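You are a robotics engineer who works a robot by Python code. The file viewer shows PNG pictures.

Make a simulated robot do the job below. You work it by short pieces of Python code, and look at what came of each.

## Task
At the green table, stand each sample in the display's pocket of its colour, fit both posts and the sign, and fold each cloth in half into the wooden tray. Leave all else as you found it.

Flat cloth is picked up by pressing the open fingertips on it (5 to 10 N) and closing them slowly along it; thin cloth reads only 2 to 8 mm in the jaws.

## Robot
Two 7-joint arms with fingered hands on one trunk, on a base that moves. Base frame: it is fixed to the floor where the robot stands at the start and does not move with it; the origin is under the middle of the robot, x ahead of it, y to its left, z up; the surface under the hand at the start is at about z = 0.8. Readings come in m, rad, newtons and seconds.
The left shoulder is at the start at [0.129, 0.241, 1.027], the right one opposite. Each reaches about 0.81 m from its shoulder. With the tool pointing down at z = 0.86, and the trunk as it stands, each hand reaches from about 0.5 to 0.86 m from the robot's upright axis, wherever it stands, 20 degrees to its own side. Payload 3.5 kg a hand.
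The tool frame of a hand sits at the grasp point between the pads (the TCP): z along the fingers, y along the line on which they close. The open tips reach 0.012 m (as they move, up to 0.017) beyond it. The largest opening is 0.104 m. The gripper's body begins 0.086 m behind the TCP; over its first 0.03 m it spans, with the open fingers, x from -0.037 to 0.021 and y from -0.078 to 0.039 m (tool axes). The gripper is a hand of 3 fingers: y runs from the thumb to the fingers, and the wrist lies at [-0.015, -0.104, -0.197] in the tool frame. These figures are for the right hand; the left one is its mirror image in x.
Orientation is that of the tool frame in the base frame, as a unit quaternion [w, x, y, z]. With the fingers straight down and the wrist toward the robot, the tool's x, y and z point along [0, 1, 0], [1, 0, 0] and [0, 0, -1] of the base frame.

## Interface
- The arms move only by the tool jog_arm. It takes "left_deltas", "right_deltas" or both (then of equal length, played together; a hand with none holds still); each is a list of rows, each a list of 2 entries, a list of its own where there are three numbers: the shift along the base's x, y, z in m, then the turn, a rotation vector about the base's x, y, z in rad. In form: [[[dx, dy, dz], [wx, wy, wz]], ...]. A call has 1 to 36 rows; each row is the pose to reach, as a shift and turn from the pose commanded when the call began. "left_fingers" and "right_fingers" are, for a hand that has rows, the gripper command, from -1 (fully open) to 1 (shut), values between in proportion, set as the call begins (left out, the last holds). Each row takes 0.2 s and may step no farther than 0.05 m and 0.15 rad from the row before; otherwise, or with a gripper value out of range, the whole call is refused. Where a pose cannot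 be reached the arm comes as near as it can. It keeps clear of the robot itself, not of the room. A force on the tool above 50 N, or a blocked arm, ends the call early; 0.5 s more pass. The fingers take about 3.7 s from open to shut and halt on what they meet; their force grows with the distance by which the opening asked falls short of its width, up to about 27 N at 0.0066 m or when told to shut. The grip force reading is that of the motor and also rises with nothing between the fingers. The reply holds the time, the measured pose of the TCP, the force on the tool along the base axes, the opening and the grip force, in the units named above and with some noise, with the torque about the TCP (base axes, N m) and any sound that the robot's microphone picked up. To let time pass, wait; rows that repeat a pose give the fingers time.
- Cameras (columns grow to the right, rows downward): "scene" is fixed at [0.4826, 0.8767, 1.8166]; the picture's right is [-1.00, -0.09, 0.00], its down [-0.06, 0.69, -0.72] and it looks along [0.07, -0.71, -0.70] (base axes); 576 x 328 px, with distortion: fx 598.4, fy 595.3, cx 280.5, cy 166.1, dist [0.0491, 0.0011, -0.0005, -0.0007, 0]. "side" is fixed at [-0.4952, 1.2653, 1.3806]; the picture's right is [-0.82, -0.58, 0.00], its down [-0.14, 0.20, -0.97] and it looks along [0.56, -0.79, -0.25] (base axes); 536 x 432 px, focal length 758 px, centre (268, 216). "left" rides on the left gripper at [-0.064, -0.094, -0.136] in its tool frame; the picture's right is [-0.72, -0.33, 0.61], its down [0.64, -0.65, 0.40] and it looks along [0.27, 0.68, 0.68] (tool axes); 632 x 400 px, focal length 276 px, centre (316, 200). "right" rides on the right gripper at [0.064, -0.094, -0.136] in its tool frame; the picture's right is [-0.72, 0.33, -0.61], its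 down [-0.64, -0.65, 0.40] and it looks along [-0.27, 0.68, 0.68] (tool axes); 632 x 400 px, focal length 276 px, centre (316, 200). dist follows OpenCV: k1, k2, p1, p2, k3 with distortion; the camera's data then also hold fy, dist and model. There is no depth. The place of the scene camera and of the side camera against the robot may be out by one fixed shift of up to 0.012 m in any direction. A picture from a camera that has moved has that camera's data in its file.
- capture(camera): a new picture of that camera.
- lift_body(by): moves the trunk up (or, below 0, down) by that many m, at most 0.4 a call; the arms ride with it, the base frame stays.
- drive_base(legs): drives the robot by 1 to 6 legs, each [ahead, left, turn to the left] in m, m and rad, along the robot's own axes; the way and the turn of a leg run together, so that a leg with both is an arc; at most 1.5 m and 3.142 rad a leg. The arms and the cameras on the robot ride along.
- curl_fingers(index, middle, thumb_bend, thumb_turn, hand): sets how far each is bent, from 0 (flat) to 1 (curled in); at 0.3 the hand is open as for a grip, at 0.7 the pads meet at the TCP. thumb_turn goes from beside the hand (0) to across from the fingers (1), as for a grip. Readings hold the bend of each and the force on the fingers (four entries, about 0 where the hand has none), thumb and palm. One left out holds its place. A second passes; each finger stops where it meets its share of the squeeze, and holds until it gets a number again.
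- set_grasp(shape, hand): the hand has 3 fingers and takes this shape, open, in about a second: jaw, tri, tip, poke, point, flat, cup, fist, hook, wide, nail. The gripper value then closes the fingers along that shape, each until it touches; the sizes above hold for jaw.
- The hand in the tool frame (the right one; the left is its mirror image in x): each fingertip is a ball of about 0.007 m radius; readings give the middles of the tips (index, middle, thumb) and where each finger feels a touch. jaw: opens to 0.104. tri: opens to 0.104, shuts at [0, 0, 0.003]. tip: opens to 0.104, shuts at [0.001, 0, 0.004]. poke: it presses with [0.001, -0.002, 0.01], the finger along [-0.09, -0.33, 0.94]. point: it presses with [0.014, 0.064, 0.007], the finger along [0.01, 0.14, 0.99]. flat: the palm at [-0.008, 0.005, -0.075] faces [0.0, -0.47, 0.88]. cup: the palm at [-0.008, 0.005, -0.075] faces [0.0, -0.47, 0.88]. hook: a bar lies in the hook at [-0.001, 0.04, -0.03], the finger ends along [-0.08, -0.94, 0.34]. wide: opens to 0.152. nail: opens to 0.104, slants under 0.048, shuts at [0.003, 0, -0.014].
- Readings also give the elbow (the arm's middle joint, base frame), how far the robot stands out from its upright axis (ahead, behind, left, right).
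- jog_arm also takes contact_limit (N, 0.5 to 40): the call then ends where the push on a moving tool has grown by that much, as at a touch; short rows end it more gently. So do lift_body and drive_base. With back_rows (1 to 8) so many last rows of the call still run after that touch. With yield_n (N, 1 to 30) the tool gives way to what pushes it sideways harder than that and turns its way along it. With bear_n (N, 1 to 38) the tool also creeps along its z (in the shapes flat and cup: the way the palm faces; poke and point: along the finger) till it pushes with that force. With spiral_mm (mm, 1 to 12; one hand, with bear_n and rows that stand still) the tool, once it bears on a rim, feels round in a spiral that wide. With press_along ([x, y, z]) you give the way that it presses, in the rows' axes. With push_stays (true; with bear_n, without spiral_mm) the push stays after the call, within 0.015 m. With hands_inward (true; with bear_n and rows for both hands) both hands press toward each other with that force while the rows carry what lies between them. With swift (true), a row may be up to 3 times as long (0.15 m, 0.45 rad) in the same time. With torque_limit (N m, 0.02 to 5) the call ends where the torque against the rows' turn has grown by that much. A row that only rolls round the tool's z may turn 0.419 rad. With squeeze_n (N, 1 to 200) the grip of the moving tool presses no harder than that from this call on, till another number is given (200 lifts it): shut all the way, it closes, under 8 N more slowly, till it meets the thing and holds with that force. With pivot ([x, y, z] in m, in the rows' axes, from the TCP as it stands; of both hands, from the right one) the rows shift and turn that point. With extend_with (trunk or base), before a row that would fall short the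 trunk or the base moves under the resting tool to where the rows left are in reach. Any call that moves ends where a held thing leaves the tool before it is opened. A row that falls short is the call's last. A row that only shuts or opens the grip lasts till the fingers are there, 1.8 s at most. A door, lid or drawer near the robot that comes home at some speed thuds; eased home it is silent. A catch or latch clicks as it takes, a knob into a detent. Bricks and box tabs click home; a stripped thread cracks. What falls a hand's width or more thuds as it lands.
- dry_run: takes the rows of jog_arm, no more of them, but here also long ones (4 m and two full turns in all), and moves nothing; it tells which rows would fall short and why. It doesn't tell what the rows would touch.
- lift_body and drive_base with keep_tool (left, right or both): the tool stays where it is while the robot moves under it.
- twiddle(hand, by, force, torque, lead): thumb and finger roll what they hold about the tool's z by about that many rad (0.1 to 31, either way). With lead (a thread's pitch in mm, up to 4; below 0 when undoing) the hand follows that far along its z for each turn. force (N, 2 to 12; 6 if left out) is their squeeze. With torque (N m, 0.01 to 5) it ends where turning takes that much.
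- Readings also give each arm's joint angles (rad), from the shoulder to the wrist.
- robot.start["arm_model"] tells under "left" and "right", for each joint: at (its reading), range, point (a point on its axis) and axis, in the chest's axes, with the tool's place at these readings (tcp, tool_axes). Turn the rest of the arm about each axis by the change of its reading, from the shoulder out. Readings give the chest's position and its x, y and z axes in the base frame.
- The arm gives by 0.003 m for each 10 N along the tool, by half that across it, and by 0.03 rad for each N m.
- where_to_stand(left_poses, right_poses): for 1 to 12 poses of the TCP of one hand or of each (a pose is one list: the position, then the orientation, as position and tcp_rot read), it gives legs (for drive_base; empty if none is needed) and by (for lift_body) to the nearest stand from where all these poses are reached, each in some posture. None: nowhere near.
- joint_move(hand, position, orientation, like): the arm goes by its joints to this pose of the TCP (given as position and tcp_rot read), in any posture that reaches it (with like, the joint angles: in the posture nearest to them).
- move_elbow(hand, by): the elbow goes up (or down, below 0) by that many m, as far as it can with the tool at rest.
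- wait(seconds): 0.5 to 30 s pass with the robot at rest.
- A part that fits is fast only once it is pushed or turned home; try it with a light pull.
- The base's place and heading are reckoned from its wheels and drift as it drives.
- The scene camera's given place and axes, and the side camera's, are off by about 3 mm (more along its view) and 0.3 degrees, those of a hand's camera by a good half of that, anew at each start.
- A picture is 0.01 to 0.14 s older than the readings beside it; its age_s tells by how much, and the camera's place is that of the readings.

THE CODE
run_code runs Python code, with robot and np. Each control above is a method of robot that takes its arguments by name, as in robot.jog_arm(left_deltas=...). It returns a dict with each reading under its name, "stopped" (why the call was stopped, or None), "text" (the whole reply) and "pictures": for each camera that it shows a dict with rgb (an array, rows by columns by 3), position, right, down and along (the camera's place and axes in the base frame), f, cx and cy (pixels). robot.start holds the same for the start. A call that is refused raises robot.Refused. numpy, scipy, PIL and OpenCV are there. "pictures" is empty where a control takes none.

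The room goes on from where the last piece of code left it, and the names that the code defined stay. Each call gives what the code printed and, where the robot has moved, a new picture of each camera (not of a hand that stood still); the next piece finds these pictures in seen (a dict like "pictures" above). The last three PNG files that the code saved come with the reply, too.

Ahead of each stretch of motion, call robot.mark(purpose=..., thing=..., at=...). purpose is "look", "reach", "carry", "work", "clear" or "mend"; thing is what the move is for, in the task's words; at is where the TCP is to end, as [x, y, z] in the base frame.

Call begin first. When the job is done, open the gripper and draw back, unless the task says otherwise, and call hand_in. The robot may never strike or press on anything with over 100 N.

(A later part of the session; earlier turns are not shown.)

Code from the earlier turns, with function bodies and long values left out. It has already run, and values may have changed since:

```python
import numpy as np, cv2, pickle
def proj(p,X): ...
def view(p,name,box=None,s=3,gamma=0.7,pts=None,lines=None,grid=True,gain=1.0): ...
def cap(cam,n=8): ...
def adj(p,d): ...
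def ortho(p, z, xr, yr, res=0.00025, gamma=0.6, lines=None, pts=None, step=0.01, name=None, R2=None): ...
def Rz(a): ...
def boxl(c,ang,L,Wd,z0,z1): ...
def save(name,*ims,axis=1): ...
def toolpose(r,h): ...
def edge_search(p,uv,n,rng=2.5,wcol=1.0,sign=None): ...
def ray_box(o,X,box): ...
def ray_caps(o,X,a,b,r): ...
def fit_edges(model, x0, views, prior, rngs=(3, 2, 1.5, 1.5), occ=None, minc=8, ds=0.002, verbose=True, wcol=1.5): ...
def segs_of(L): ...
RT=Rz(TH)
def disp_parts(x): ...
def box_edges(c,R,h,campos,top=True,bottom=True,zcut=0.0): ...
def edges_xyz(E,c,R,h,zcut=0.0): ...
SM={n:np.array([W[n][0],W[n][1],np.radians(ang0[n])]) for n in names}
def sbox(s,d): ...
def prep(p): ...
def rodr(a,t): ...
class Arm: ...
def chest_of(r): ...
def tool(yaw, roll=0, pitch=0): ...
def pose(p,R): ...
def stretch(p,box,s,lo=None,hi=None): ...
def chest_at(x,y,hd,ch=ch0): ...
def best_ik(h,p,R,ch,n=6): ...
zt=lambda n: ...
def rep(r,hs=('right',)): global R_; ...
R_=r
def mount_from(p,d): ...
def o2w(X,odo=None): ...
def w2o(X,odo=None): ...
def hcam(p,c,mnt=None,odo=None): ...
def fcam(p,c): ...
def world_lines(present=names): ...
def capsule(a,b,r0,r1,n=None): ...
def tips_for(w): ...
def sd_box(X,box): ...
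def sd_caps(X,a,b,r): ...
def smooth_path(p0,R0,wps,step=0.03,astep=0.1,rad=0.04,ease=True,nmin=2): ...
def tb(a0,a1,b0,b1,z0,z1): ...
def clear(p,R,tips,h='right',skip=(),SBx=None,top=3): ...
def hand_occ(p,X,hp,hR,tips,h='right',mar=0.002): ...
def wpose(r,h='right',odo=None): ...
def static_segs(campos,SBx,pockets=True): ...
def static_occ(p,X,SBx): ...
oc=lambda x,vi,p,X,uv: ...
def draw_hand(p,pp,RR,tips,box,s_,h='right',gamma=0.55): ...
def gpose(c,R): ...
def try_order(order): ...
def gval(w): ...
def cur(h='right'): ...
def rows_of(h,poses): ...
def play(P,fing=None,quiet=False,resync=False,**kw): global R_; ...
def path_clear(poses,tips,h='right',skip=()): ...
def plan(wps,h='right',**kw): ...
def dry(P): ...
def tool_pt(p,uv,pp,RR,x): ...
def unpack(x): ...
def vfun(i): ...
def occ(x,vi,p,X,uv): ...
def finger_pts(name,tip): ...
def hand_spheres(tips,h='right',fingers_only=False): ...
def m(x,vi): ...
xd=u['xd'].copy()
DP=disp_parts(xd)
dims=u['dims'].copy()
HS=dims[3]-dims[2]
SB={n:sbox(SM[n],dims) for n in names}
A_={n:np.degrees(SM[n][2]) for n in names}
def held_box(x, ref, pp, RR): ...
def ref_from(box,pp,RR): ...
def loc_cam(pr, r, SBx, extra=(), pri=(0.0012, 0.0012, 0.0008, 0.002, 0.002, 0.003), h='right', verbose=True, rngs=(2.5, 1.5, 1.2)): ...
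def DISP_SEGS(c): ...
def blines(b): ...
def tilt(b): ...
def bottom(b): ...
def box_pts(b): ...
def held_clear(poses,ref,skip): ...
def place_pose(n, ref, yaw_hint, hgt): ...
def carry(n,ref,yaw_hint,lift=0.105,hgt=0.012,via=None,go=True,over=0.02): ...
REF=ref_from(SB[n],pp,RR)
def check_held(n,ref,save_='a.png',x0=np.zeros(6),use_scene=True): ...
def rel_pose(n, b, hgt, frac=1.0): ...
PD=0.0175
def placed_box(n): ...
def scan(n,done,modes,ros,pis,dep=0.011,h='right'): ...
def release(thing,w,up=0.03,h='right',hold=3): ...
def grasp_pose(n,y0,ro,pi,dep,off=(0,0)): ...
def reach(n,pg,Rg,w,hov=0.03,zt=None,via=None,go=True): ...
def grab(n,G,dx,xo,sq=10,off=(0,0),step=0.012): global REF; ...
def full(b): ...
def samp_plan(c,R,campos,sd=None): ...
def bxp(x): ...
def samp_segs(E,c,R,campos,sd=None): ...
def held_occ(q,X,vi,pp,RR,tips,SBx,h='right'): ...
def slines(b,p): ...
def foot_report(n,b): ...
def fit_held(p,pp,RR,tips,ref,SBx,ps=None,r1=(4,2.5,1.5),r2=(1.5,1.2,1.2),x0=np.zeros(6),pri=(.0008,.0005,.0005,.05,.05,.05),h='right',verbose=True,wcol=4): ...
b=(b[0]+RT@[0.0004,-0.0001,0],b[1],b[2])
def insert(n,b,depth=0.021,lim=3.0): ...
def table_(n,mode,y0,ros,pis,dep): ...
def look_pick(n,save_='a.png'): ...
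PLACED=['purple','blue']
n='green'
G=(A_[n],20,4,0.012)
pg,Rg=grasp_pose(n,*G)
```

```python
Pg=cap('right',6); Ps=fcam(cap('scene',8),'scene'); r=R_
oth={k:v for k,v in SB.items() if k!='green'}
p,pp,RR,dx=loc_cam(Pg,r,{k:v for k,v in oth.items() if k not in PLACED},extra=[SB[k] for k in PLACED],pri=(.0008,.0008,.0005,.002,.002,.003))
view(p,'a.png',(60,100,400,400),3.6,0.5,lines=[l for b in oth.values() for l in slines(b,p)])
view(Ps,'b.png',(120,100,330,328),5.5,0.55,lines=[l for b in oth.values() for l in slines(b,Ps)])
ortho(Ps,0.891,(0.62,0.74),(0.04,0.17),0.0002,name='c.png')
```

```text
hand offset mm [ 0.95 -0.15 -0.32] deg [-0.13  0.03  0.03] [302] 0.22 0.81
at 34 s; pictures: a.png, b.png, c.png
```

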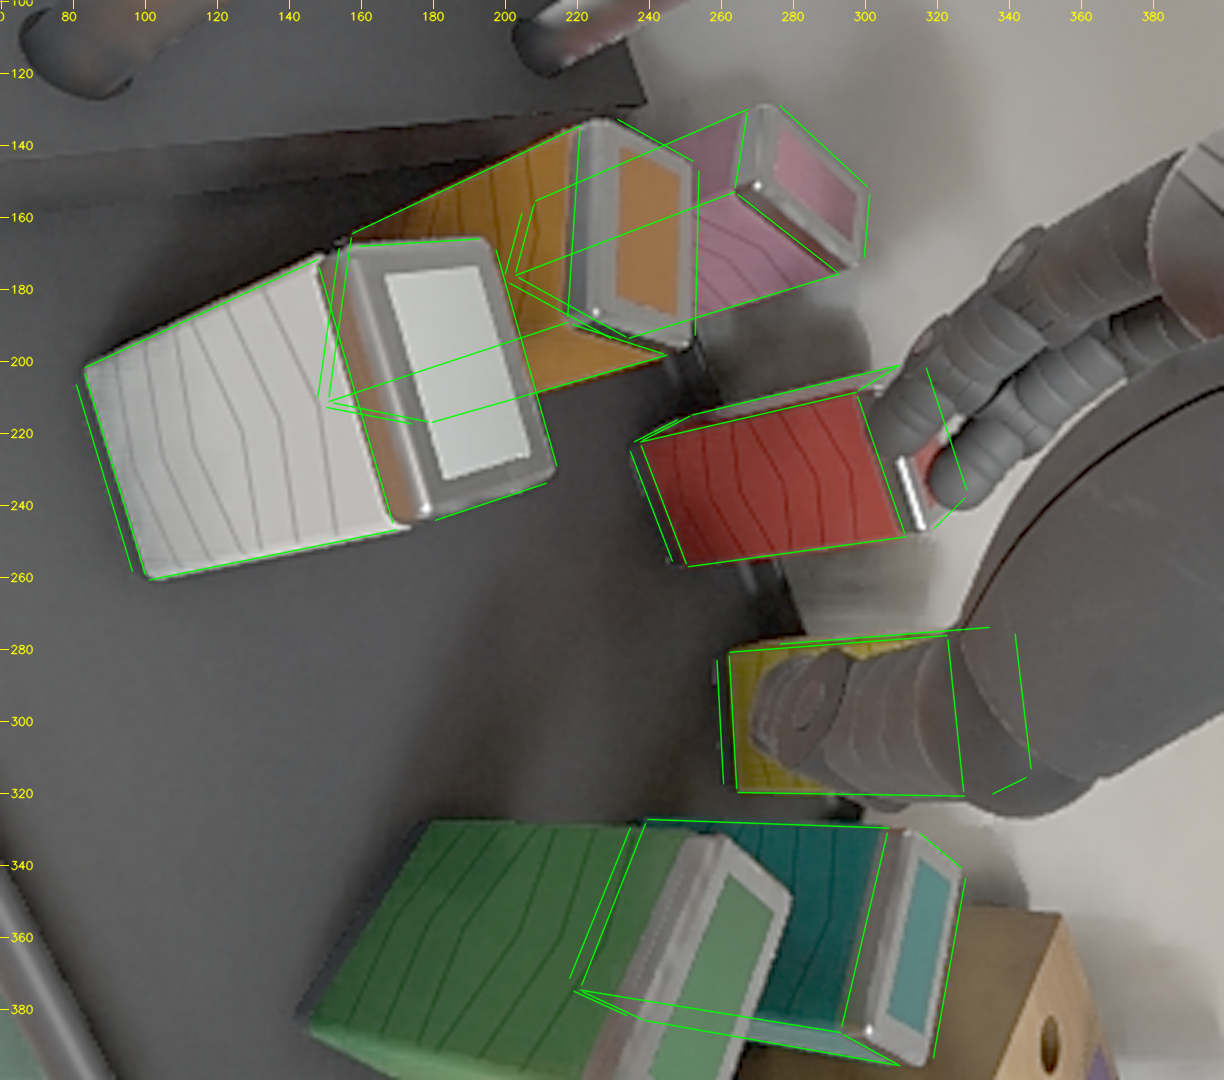

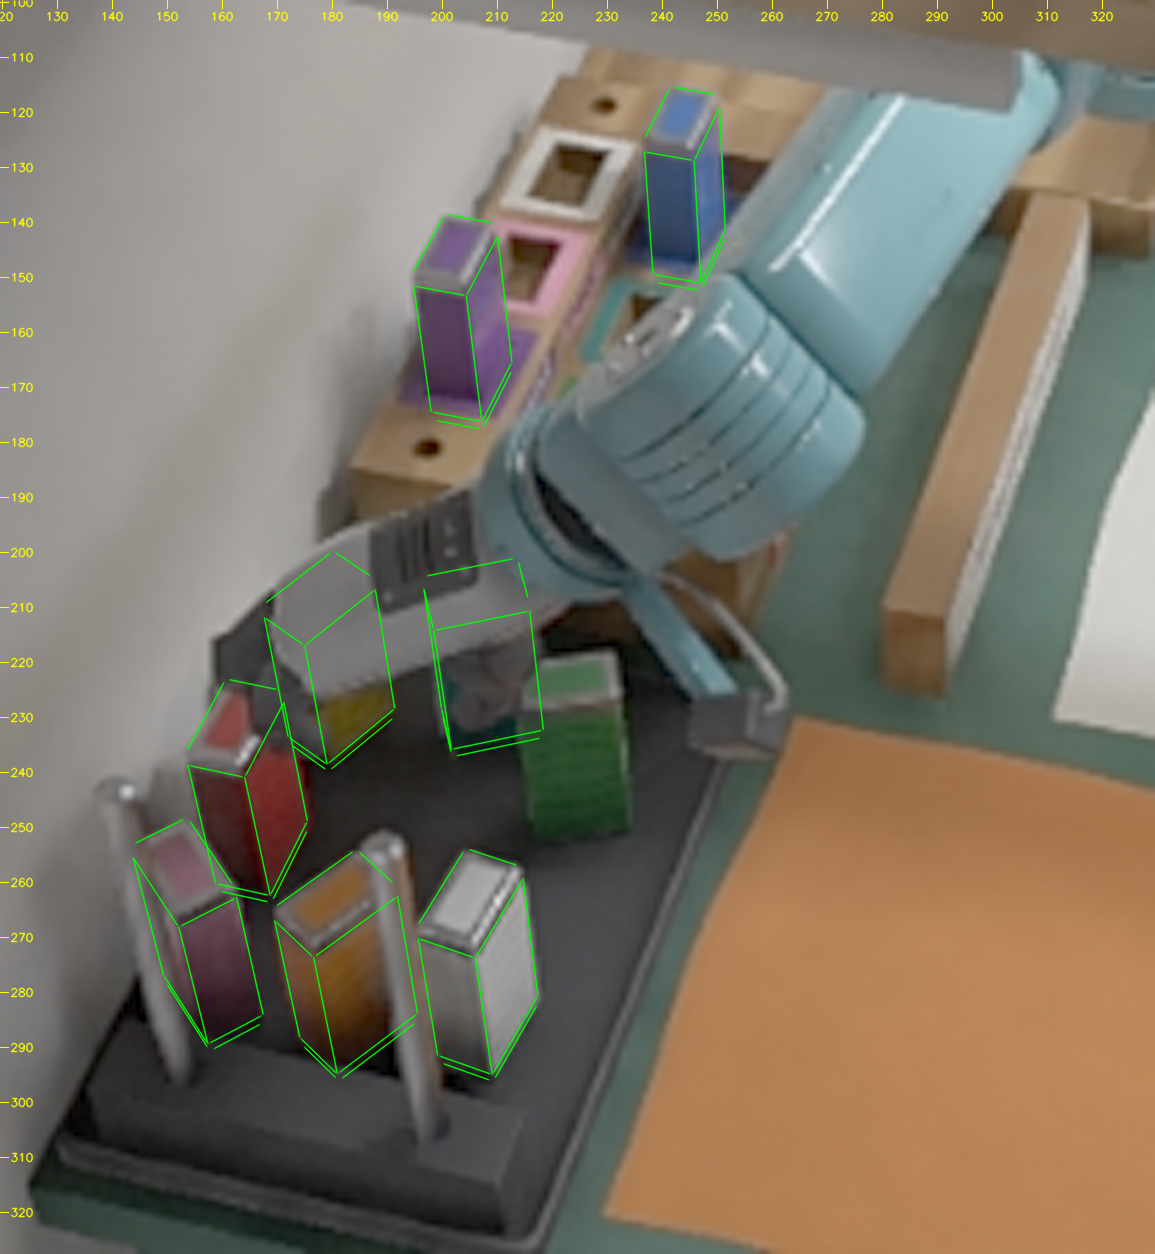

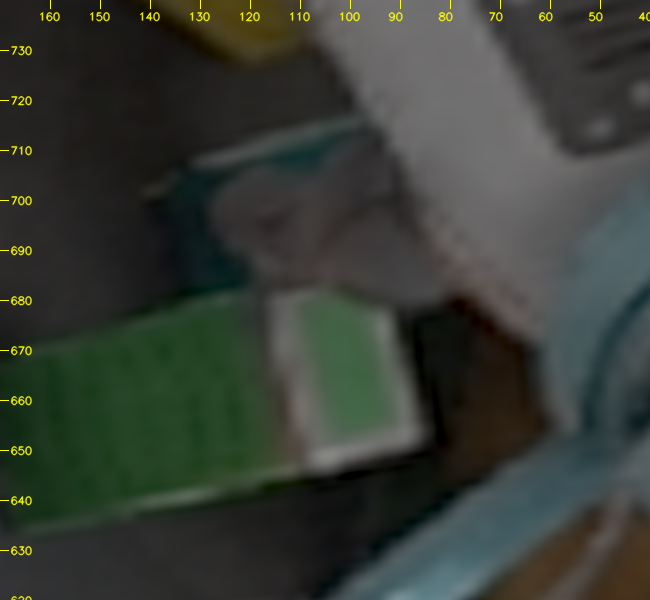

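```python
def refit(n,x0,views,hand=None,rngs=(5,3,1.5,1.2)):
    oth={k:v for k,v in SB.items() if k!=n}; bx=lambda x:sbox(x,dims)
    E=[[e for e in samp_plan(*full(bx(x0)),v['position']) if not(e[0]=='s' and e[3]==-1)] for v in views]
    oc=lambda x,vi,q,X,uv: held_occ(q,X,vi,*hand,oth)
    x,info=fit_edges(lambda x,vi:samp_segs(E[vi],*full(bx(x)),views[vi]['position']),x0,views,[.003,.003,.05],rngs=rngs,occ=oc,verbose=False,minc=5,wcol=4)
    print(n,x[:2],np.degrees(x[2]).round(2),info['n'],info['inl']); return x
x=refit('green',np.array([0.667,0.101,SM['green'][2]]),[p,Ps],(pp,RR,r['right_fingertips']))
SM['green']=x; SB['green']=sbox(x,dims); A_['green']=np.degrees(x[2])
save('b.png',view(p,None,(130,310,300,400),5,0.5,lines=slines(SB['green'],p)),view(Ps,None,(200,205,250,260),8,0.5,lines=slines(SB['green'],Ps)))
table_('green','N',A_['green'],(0,10,20),(0,),0.013)
```

```text
green [0.6684 0.1017] 15.13 [118, 110] 0.6666666666666666
0 0 [(22.3, 'teal', 'middle1'), (47.3, 'yellow', 'middle1')] [(25.0, 'blockL', 'middle2')] 0.45 0.45
10 0 [(24.6, 'teal', 'middle1'), (45.1, 'white', 'index1')] [(24.5, 'blockL', 'index2')] 0.45 0.45
20 0 [(26.5, 'teal', 'middle2'), (38.7, 'white', 'index0')] [(23.1, 'blockL', 'index2')] 0.45 0.45
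at 34 s; pictures: b.png
```

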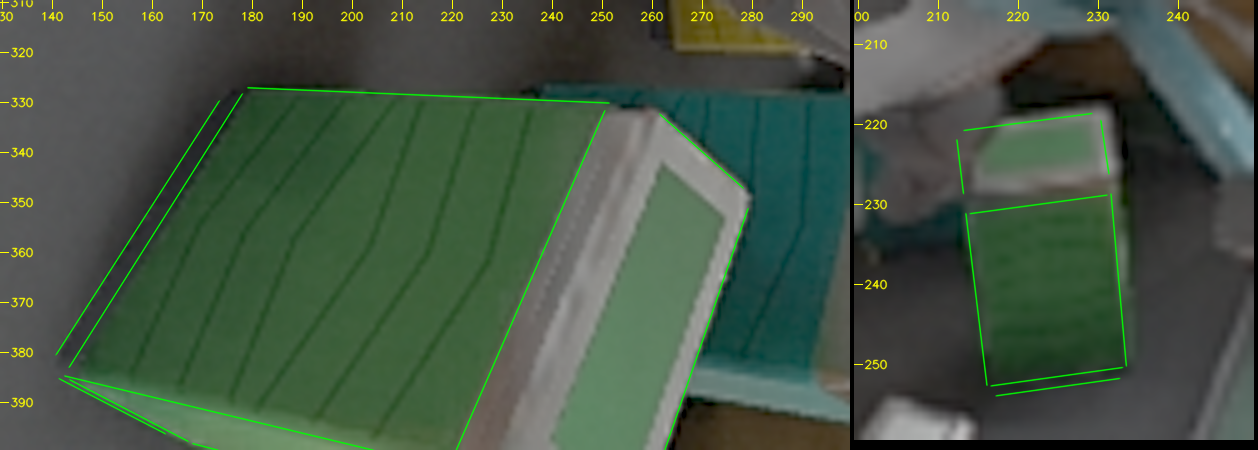

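```python
SM['green']=np.array([0.6678,0.1010,np.radians(14)]); SB['green']=sbox(SM['green'],dims); A_['green']=14.
n='green'; G=(A_[n],10,0,0.014); pg,Rg=grasp_pose(n,*G)
p0,R0=cur(); ps=plan([((p0+pg)/2*[1,1,0]+[0,0,0.925],tool(A_[n],15,2),0.04),(pg+[0,0,0.03],Rg)],step=0.025)
print(len(ps),path_clear(ps,tips_for(0.048)))
robot.mark(purpose='reach',thing='green sample',at=w2o(pg).tolist()); play({'right':ps},{'right':gval(0.048)})
dx,xo=look_pick(n)
```

```text
5 ((12.6, 'green', 'index2'), 4)
right err mm [ 0.3  0.1 -0.1] deg [-0.02 -0.3  -0.02]
t 35.7 stopped None
right p [0.6672, 0.1054, 0.9109] F [1.4, 0.4, 0.0] M [-0.07, 0.17, 0.0] w 0.0462 gf 0.1 bend [0.52, 0.52, 0.52, 1.0] ff [0.0, 0.0, 0.0, 0.0, 0.1, 0.0]
right joints allow a turn about the tool's z of: [2.269, -2.269]
hand offset mm [1.85 1.26 0.32] deg [-0.4  -0.04 -0.46] [370] 0.24 0.78
sample off mm [-0.33  0.14] deg -0.13 [172] 0.9418604651162791
at 36 s; pictures: scene, right, side, a.png
```

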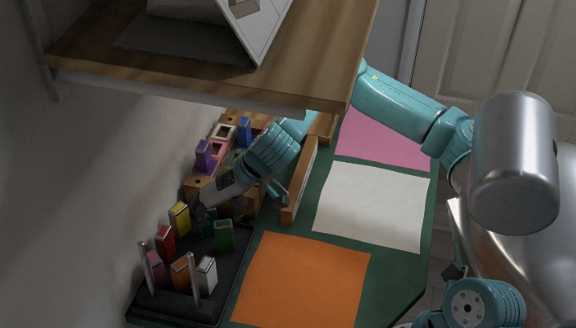

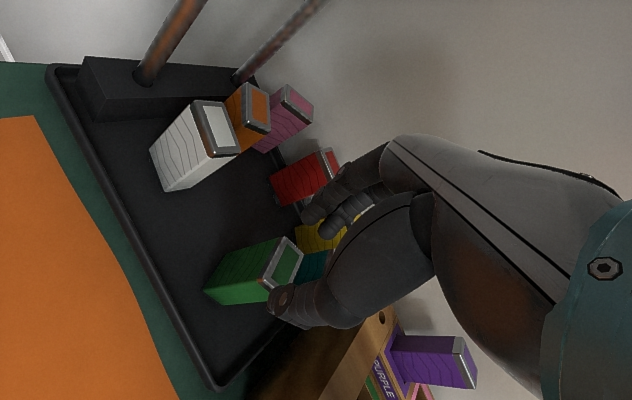

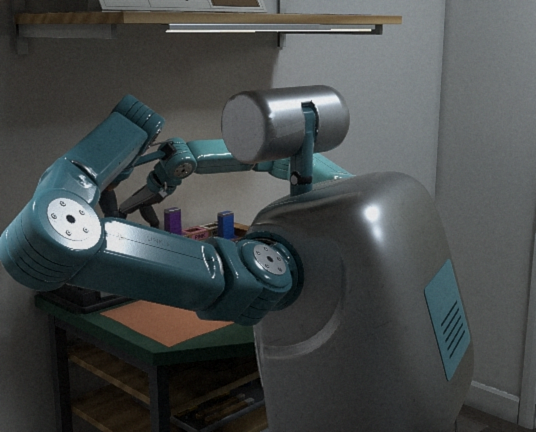

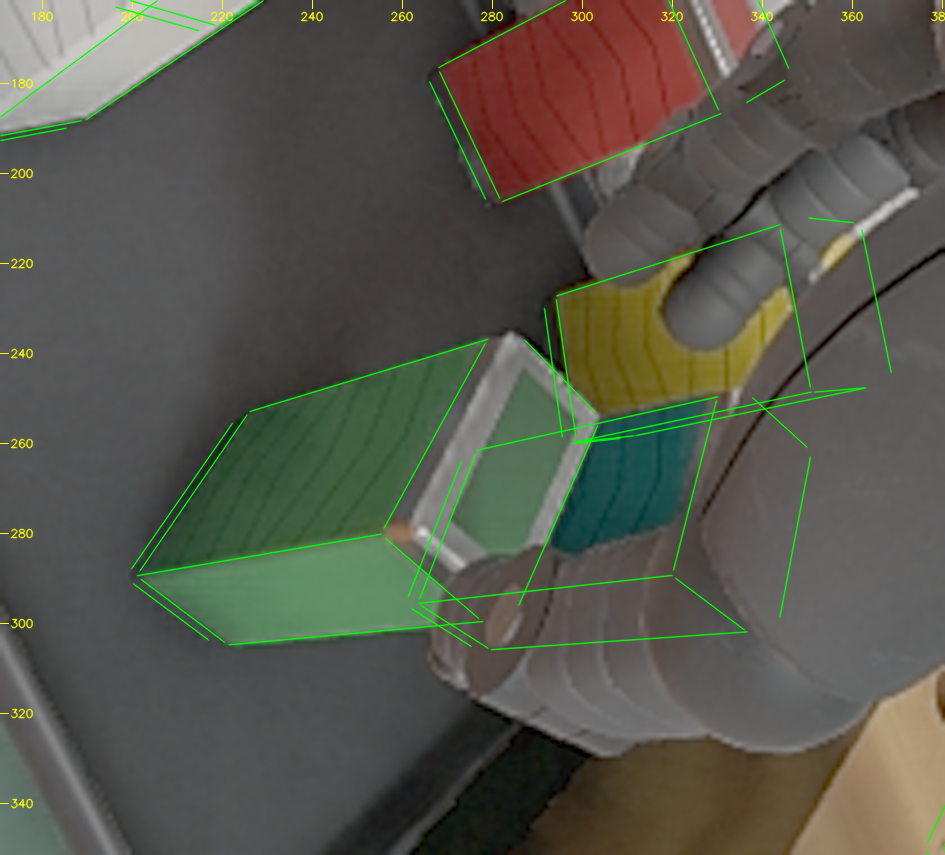

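```python
def grab(n,G,dx,xo,sq=10,off=(0,0),step=0.012):
    global REF
    SM[n]=SM[n]+[xo[0],xo[1],0.6*xo[2]]; SB[n]=sbox(SM[n],dims)
    pg,Rg=grasp_pose(n,G[0]+np.degrees(0.6*xo[2]),*G[1:],off=off); pc=pg-dx[:3]*[1,1,0.5]
    ps=plan([(pc+[0,0,0.02],Rg),(pc,Rg)],step=step)
    print('clear',path_clear([(p+dx[:3]*[1,1,.5],R) for p,R in ps],R_['right_fingertips'],skip=(n,)))
    r=play({'right':ps},quiet=True)
    if r['stopped'] or max(r['right_finger forces'])>0.5: rep(r); print('TOUCHED'); return False
    r=play({'right':[cur()]},{'right':1.0},squeeze_n=sq); print(r['right_fingertips'])
    Pg=cap('right',4); oth={k:v for k,v in SB.items() if k!=n}
    pp,RR=wpose(r); pp=pp+dx[:3]*[1,1,.5]; p=adj(hcam(Pg,'right'),np.r_[dx[:3]*[1,1,.5],0,0,0]); ref=ref_from(SB[n],pp,RR)
    b,xh=fit_held(p,pp,RR,r['right_fingertips'],ref,oth); print('tilt',tilt(b))
    view(p,'g.png',(190,190,370,330),4,0.5,lines=slines(b,p))
    REF=ref_from(b,pp,RR)
    ff=r['right_finger forces']; return min(ff[0],ff[1])>1.0 and np.abs(tilt(b)).max()<4
def check_held(n,ref,save_='a.png',x0=np.zeros(6),use_scene=True):
    Pg=cap('right',6); Ps=fcam(cap('scene',6),'scene'); r=R_
    pp0,RR0=wpose(r); b0=held_box(x0,ref,pp0,RR0)
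    p,pp,RR,dx=loc_cam(Pg,r,{k:v for k,v in SB.items() if k not in PLACED},extra=[SB[k] for k in PLACED]+[(b0[0]-b0[1][:,2]*0.003,b0[1],b0[2]+[0,0,0.003])])
    b1,xh=fit_held(p,pp,RR,r['right_fingertips'],ref,SB,x0=x0); foot_report(n,b1); b=b1
    if use_scene: b,xh=fit_held(p,pp,RR,r['right_fingertips'],ref,SB,ps=Ps,x0=x0); foot_report(n,b)
    L=[q for v in DP.values() for q in v[1:2]]
    uv=proj(p,DP[n][0]+[0,0,0.045])[0]; us=proj(Ps,DP[n][0]+[0,0,0.05])[0]
    save(save_,view(p,None,(uv[0]-75,uv[1]-70,uv[0]+85,uv[1]+70),6,0.5,lines=L+slines(b,p)),view(Ps,None,(us[0]-22,us[1]-32,us[0]+25,us[1]+35),12,0.5,lines=L+slines(b,Ps)))
    return b,pp,RR,dx
def carry(n,ref,yaw_hint,lift=0.105,hgt=0.010,via=None,go=True,over=0.02):
    p0,R0=cur(); p1,R1=place_pose(n,ref,yaw_hint,hgt); zt=max(p0[2]+lift,p1[2]+over)
    wps=[(np.r_[p0[:2],zt],R0,0.02)]+(via or [])+[(np.r_[p1[:2],zt],R1,0.03),(p1,R1)]
    ps=plan(wps); c1=path_clear(ps[3:],R_['right_fingertips'],skip=(n,)); c2=held_clear(ps[3:],ref,(n,)); d=dry({'right':ps}); print(len(ps),'hand',c1,'held',c2,d)
    if go and c1[0][0]>1.5 and c2[0][0]>4 and 'every row' in d:
        robot.mark(purpose='carry',thing=n+' sample',at=w2o(p1-[0,0,hgt+PD]).tolist()); play({'right':ps}); SB.pop(n); return True
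    print('NOT MOVED'); return False
if grab(n,G,dx,xo):
    if carry(n,REF,80,lift=0.10): b,pp,RR,dx=check_held(n,REF)
```

```text
clear ((23.6, 'teal', 'middle1'), 3)
right err mm [-0.1 -0.  -0.4] deg [-0.11 -0.23  0.04]
t 38.3 stopped None
right p [0.6646, 0.1042, 0.8804] F [0.5, 0.4, -0.3] M [-0.06, 0.04, -0.02] w 0.0342 gf 9.8 bend [0.57, 0.57, 0.57, 1.0] ff [6.3, 3.4, 0.0, 0.0, 9.7, 0.1]
right joints allow a turn about the tool's z of: [2.269, -2.269]
[[0.0061, 0.0245, 0.0041], [-0.0103, 0.0248, 0.0039], [0.0006, -0.0239, 0.003]]
held shift mm [ 0.44 -0.88 -0.15] deg [ 0.27 -0.29  0.72] [167] 0.15 0.95 sd [0.14 0.29 0.35 0.28 0.18 0.18]
tilt [0.01 0.32]
18 hand ((28.8, 'purple', 'middle2'), 13) held [(10.1, 'tier1', 14), (13.3, 'blockL', 13)] every row is in reach
right err mm [ 0.2  0.2 -0.5] deg [ 0.19 -0.02 -0.2 ]
t 42.4 stopped None
right p [0.6827, -0.0651, 0.9365] F [1.2, 0.1, -0.3] M [-0.05, 0.14, 0.08] w 0.0318 gf 10.4 bend [0.57, 0.57, 0.58, 1.0] ff [5.8, 3.3, 0.1, 0.0, 9.2, 0.0]
right joints allow a turn about the tool's z of: [4.014, -1.047]
hand offset mm [-0.28  0.15  0.55] deg [-0.26 -0.03  0.01] [698] 0.14 0.93
held shift mm [-0.85  0.16  0.51] deg [-1.8  -0.03 -2.74] [178] 0.15 0.93 sd [0.17 0.3  0.4  0.16 0.11 0.2 ]
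foot vs pocket (a,b,z) mm [0.9  1.97 9.75] tilt [-0.06 -1.24] yaw 2.82
held shift mm [-1.44  1.23  1.9 ] deg [-1.48  0.04 -3.03] [174, 116] 0.21 0.87 sd [0.1  0.19 0.23 0.15 0.11 0.17]
foot vs pocket (a,b,z) mm [1.65 2.61 8.48] tilt [-0.   -0.88] yaw 3.05
at 42 s; pictures: scene, right, side, g.png, a.png
```

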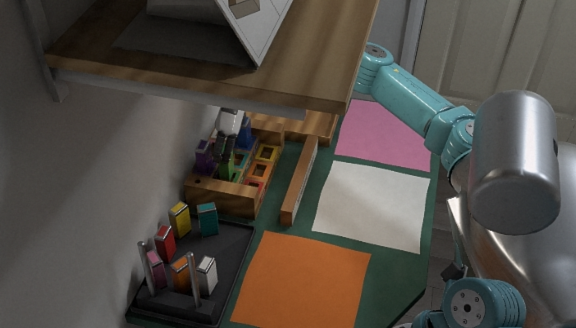

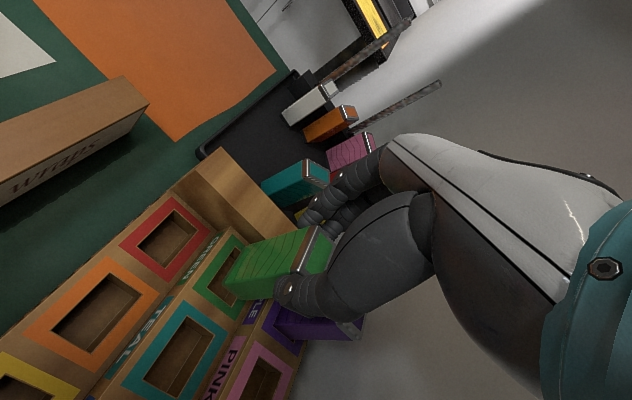

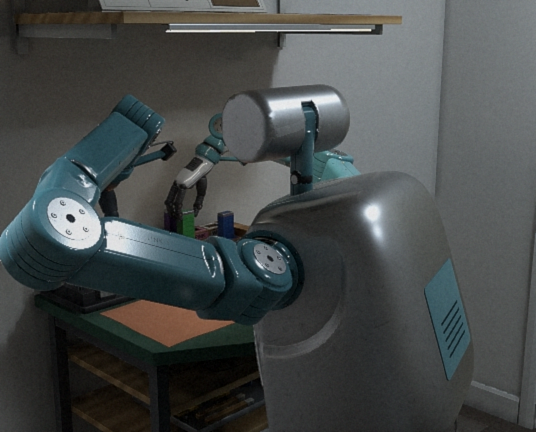

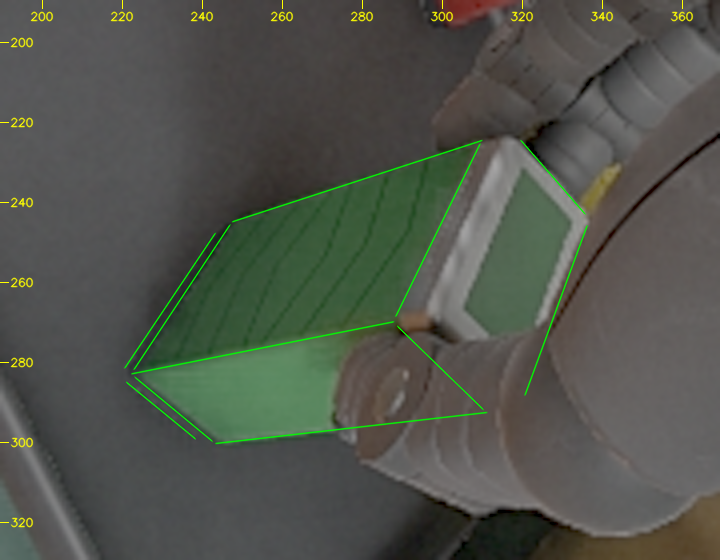

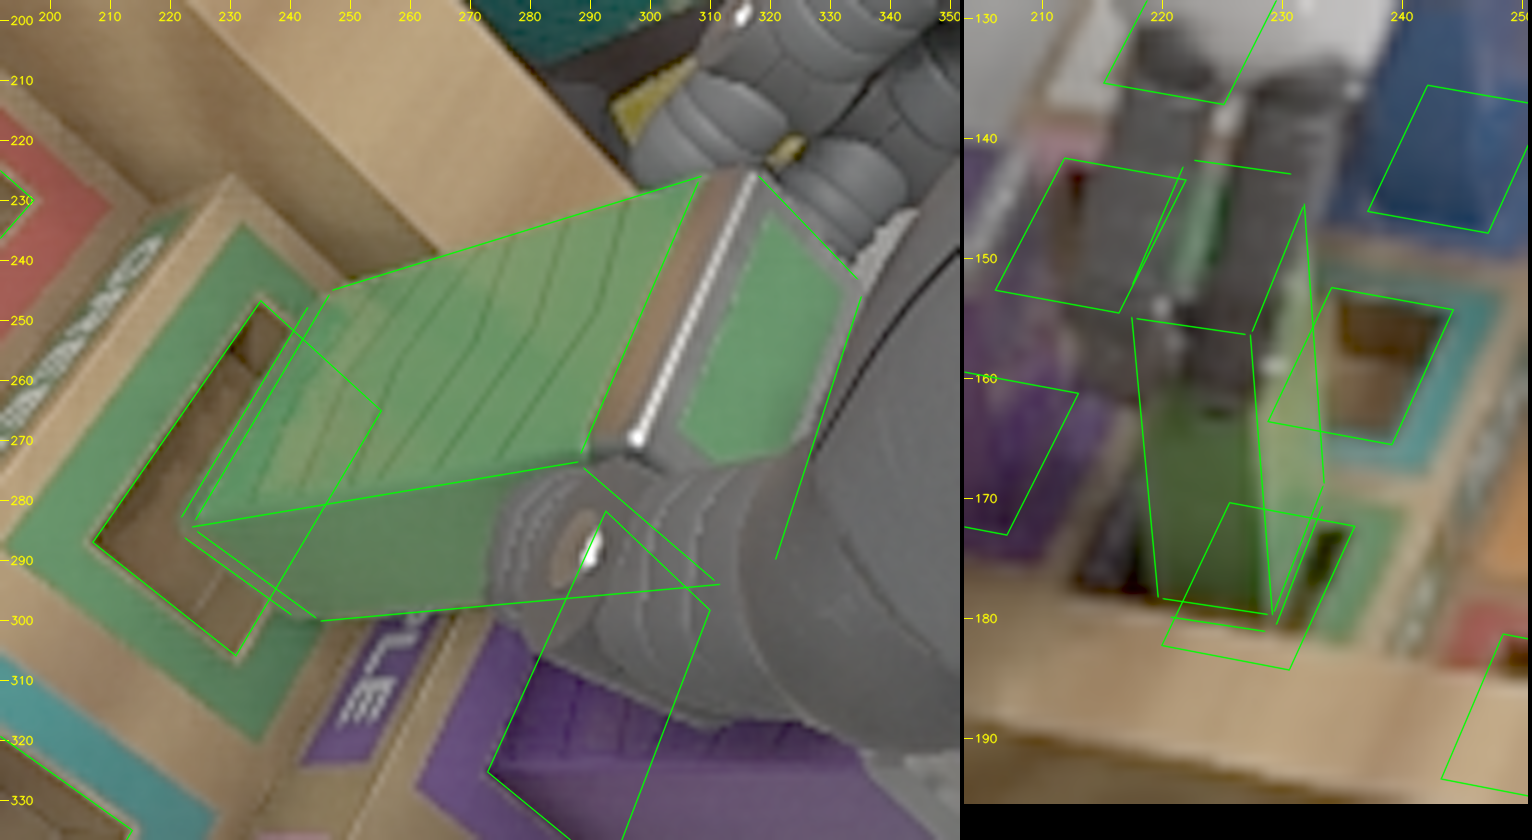

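```python
b=(b[0]+RT@[-0.0004,-0.0003,0.0006],b[1],b[2])
d=insert(n,b); print(R_['right_fingertips'])
```

```text
right err mm [-0.2  0.1  3.5] deg [ 0.17  0.09 -0.  ]
t 44.5 stopped stopped in row 7 (right hand): the force on the tool changed by as much as was asked; the commanded pose now lies on the row's line, as far along as the tool got
right p [0.6809, -0.0659, 0.9104] F [0.4, -0.1, 1.1] M [-0.02, 0.06, 0.07] w 0.0315 gf 10.0 bend [0.57, 0.57, 0.58, 1.0] ff [6.1, 3.5, 0.0, 0.1, 9.6, 0.0]
right joints allow a turn about the tool's z of: [3.84, -1.92] | stopped in row 7 (right hand): the force on the tool changed by as much as was asked; the commanded pose now lies on the row's line, as far along as the tool got
foot depth mm 17.5
[[0.0054, 0.0228, 0.0039], [-0.0109, 0.0238, 0.0047], [-0.0012, -0.0238, 0.0027]]
at 44 s; pictures: scene, right, side
```

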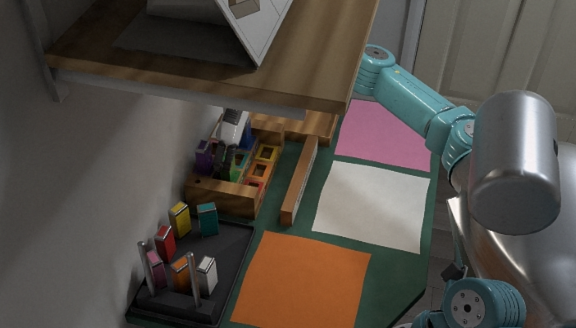

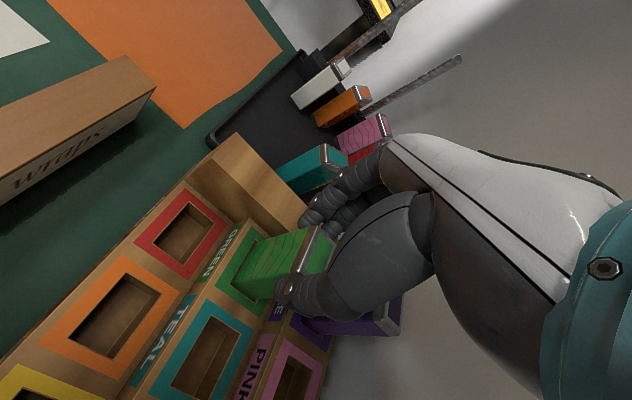

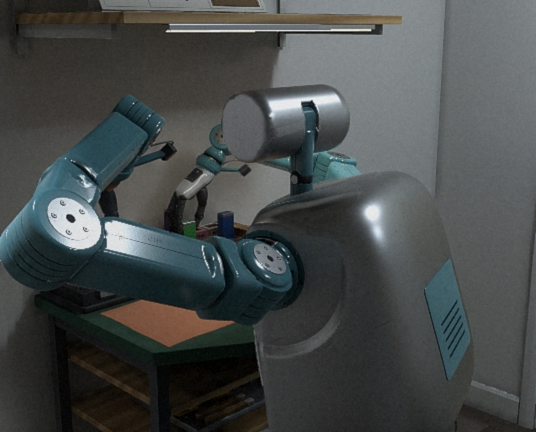

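```python
SB['green']=placed_box('green'); PLACED.append('green')
table_('white','N',A_['white'],(8,12,16),(0,4),0.012)
release('green sample',0.046,up=0.04)
n='white'; G=(A_[n],10,3,0.013); pg,Rg=grasp_pose(n,*G)
reach(n,pg,Rg,0.045,via=[(np.array([0.68,0.13,0.955]),Rg,0.05)],zt=0.935); dx,xo=look_pick(n)
```

```text
8 0 [(6.2, 'postB', 'middle0'), (18.3, 'orange', 'middle2')] [(7.6, 'wall', 'flange')] 0.45 0.3
12 0 [(4.1, 'postB', 'middle0'), (18.3, 'orange', 'middle2')] [(21.6, 'wall', 'flange')] 0.45 0.45
16 0 [(2.3, 'postB', 'middle0'), (18.4, 'orange', 'middle2')] [(23.9, 'wall', 'middle2')] 0.45 0.45
8 4 [(7.6, 'postB', 'middle0'), (18.5, 'orange', 'middle2')] [(6.5, 'wall', 'flange')] 0.45 -1
12 4 [(5.6, 'postB', 'middle0'), (18.7, 'orange', 'middle2')] [(20.0, 'wall', 'flange')] 0.45 0.3
16 4 [(3.8, 'postB', 'middle0'), (18.9, 'orange', 'middle2')] [(24.4, 'wall', 'middle2')] 0.45 0.45
right err mm [-0.3  0.7 -0.3] deg [ 0.01  0.11 -0.  ]
t 47.0 stopped None
right p [0.6806, -0.0652, 0.9501] F [0.9, 0.1, -0.6] M [0.01, 0.08, 0.05] w 0.0441 gf 0.0 bend [0.52, 0.52, 0.54, 1.0] ff [0.1, 0.1, 0.0, 0.0, 0.0, 0.1]
right joints allow a turn about the tool's z of: [4.014, -1.047]
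12 hand ((5.3, 'postB', 'middle0'), 10) every row is in reach
right err mm [0.1 0.1 0.3] deg [ 0.07 -0.13 -0.12]
t 49.9 stopped None
right p [0.6812, 0.2026, 0.9123] F [0.0, 0.3, 0.6] M [-0.08, -0.02, 0.01] w 0.0435 gf 0.1 bend [0.53, 0.52, 0.54, 1.0] ff [0.1, 0.0, 0.1, 0.0, 0.1, 0.1]
right joints allow a turn about the tool's z of: [3.142, -1.222]
hand offset mm [ 0.35 -0.76  0.17] deg [0.02 0.04 0.33] [132] 0.19 0.8
sample off mm [-0.4  -0.09] deg -1.06 [172] 0.6802325581395349
at 50 s; pictures: scene, right, side, a.png
```

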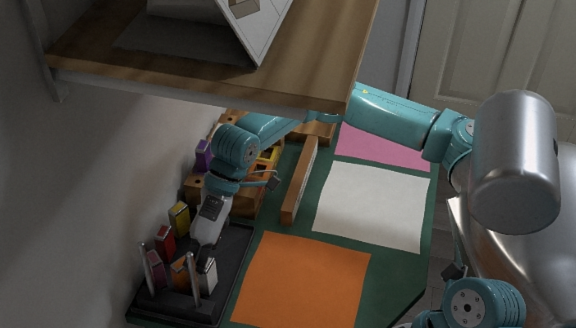

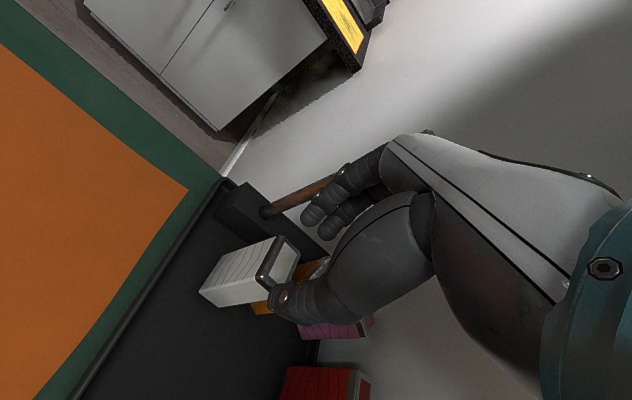

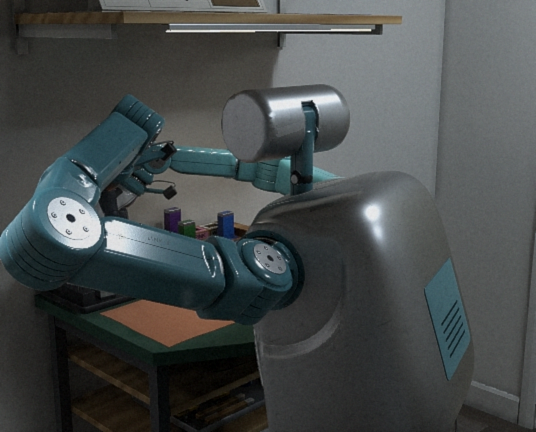

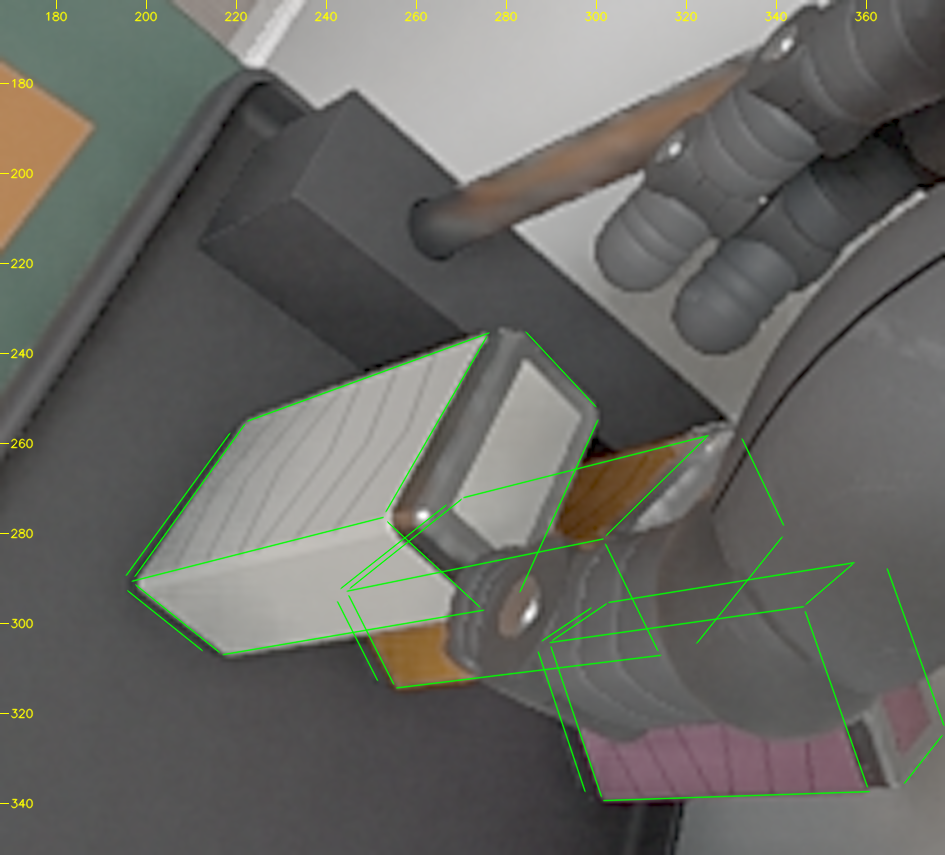

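```python
G=(A_[n],13,1,0.013)
if grab(n,G,dx,xo*[1,1,0.5]):
    p1,R1=place_pose(n,REF,80,0.010)
    via=[(RT@np.array([0.66,0.12,1.012]),R1,0.06),(RT@np.array([0.69,-0.012,1.012]),R1,0.04),(np.r_[p1[:2],1.008],R1,0.025)]
    if carry(n,REF,80,lift=0.10,via=via): b,pp,RR,dx=check_held(n,REF)
```

```text
clear ((3.4, 'postB', 'middle0'), 2)
right err mm [ 0.3  0.3 -0.2] deg [-0.16 -0.18  0.05]
t 52.5 stopped None
right p [0.6805, 0.2037, 0.8815] F [1.0, 0.7, 1.3] M [-0.16, 0.13, 0.06] w 0.033 gf 10.2 bend [0.57, 0.57, 0.57, 1.0] ff [6.6, 2.8, 0.0, 0.0, 9.3, 0.1]
right joints allow a turn about the tool's z of: [3.142, -1.396]
[[0.0063, 0.0227, 0.004], [-0.011, 0.0239, 0.0048], [0.0006, -0.0239, 0.0024]]
held shift mm [ 0.22  0.21 -0.34] deg [3.76 1.87 1.65] [156] 0.18 0.88 sd [0.16 0.3  0.38 0.33 0.27 0.19]
tilt [2.35 2.97]
21 hand ((7.6, 'postB', 'middle0'), 0) held [(10.2, 'tier2', 17), (16.5, 'blue', 13)] every row is in reach
right err mm [ 0.4 -0.1 -0.3] deg [-0.09  0.12 -0.13]
t 58.8 stopped None
right p [0.7154, -0.1995, 0.9595] F [-0.1, 0.5, -0.2] M [-0.12, -0.05, -0.01] w 0.0333 gf 9.8 bend [0.58, 0.57, 0.57, 1.0] ff [6.2, 3.3, 0.0, 0.0, 9.7, 0.0]
right joints allow a turn about the tool's z of: [4.014, 0.0]
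hand offset mm [-0.21 -0.12  0.87] deg [-0.36 -0.02  0.  ] [786] 0.15 0.88
held shift mm [-0.29 -0.43 -0.15] deg [-2.75 -2.49 -1.38] [181] 0.16 0.93 sd [0.14 0.26 0.33 0.15 0.11 0.2 ]
foot vs pocket (a,b,z) mm [ 3.52  1.81 10.86] tilt [-2.45 -2.  ] yaw 1.8
held shift mm [-1.05  0.98  1.75] deg [-2.24 -2.11 -1.97] [176, 110] 0.16 0.89 sd [0.1  0.19 0.24 0.14 0.09 0.18]
foot vs pocket (a,b,z) mm [4.29 2.56 9.29] tilt [-2.14 -1.34] yaw 2.24
at 59 s; pictures: scene, right, side, g.png, a.png
```

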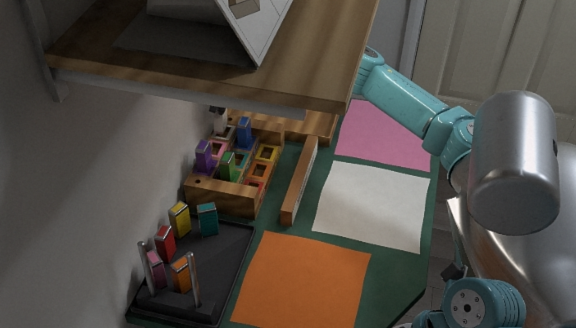

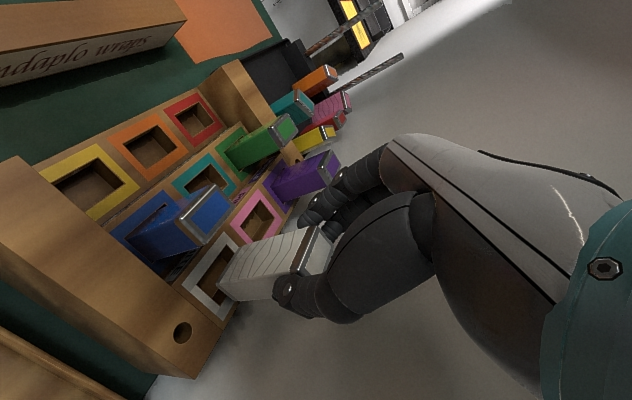

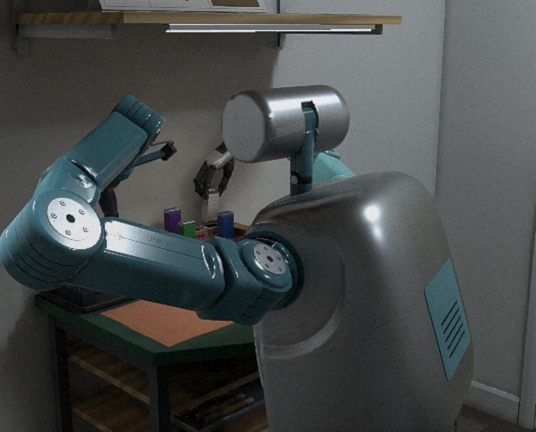

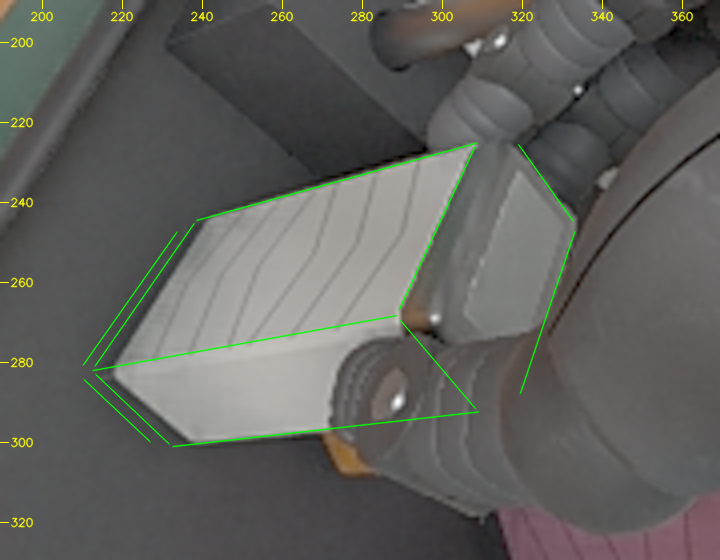

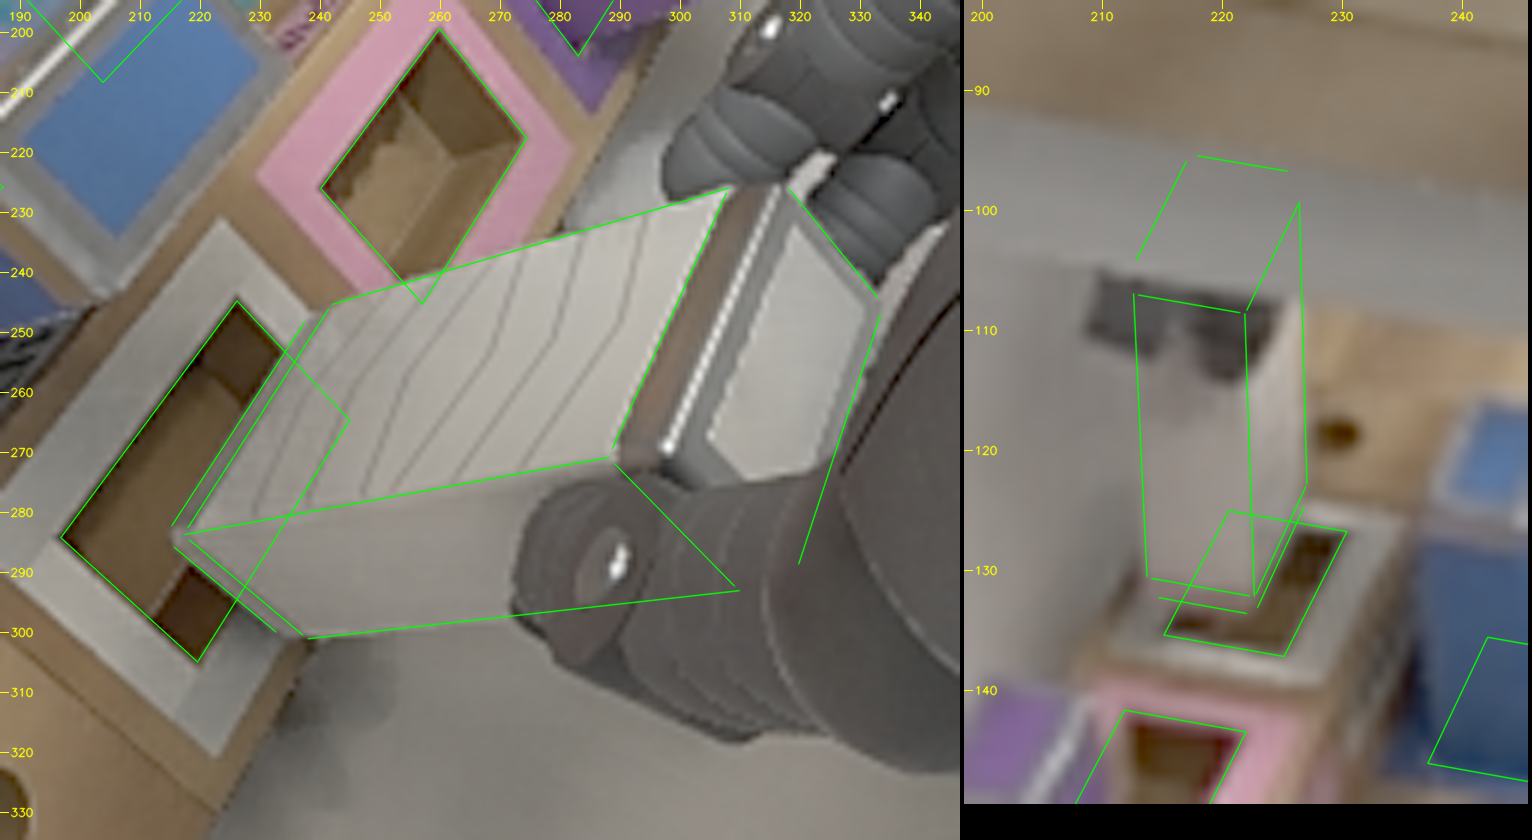

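```python
b=(b[0]+RT@[-0.0003,-0.0003,0.0006],b[1],b[2])
ps=[rel_pose(n,b,h) for h in(0.007,0.003,-0.01,-0.02)]; dd=dry({'right':ps}); print(dd,path_clear(ps,R_['right_fingertips']),R_['right_joint angles'])
if 'every row' in dd: d=insert(n,b); print(R_['right_fingertips'])
```

```text
every row is in reach ((24.8, 'wall', 'middle2'), 0) [2.046, 0.988, -1.257, 0.578, 1.984, -1.696, -1.627]
right err mm [0.4 0.1 3.7] deg [ 0.13 -0.05 -0.27]
t 60.9 stopped stopped in row 7 (right hand): the force on the tool changed by as much as was asked; the commanded pose now lies on the row's line, as far along as the tool got
right p [0.7142, -0.1994, 0.9328] F [0.8, 0.0, 0.6] M [-0.05, 0.07, 0.07] w 0.0336 gf 10.5 bend [0.58, 0.57, 0.57, 1.0] ff [6.7, 3.2, 0.1, 0.0, 10.1, 0.0]
right joints allow a turn about the tool's z of: [3.84, -0.175] | stopped in row 7 (right hand): the force on the tool changed by as much as was asked; the commanded pose now lies on the row's line, as far along as the tool got
foot depth mm 17.1
[[0.0063, 0.0227, 0.004], [-0.011, 0.0239, 0.0048], [-0.0002, -0.025, 0.0027]]
at 61 s; pictures: scene, right, side
```

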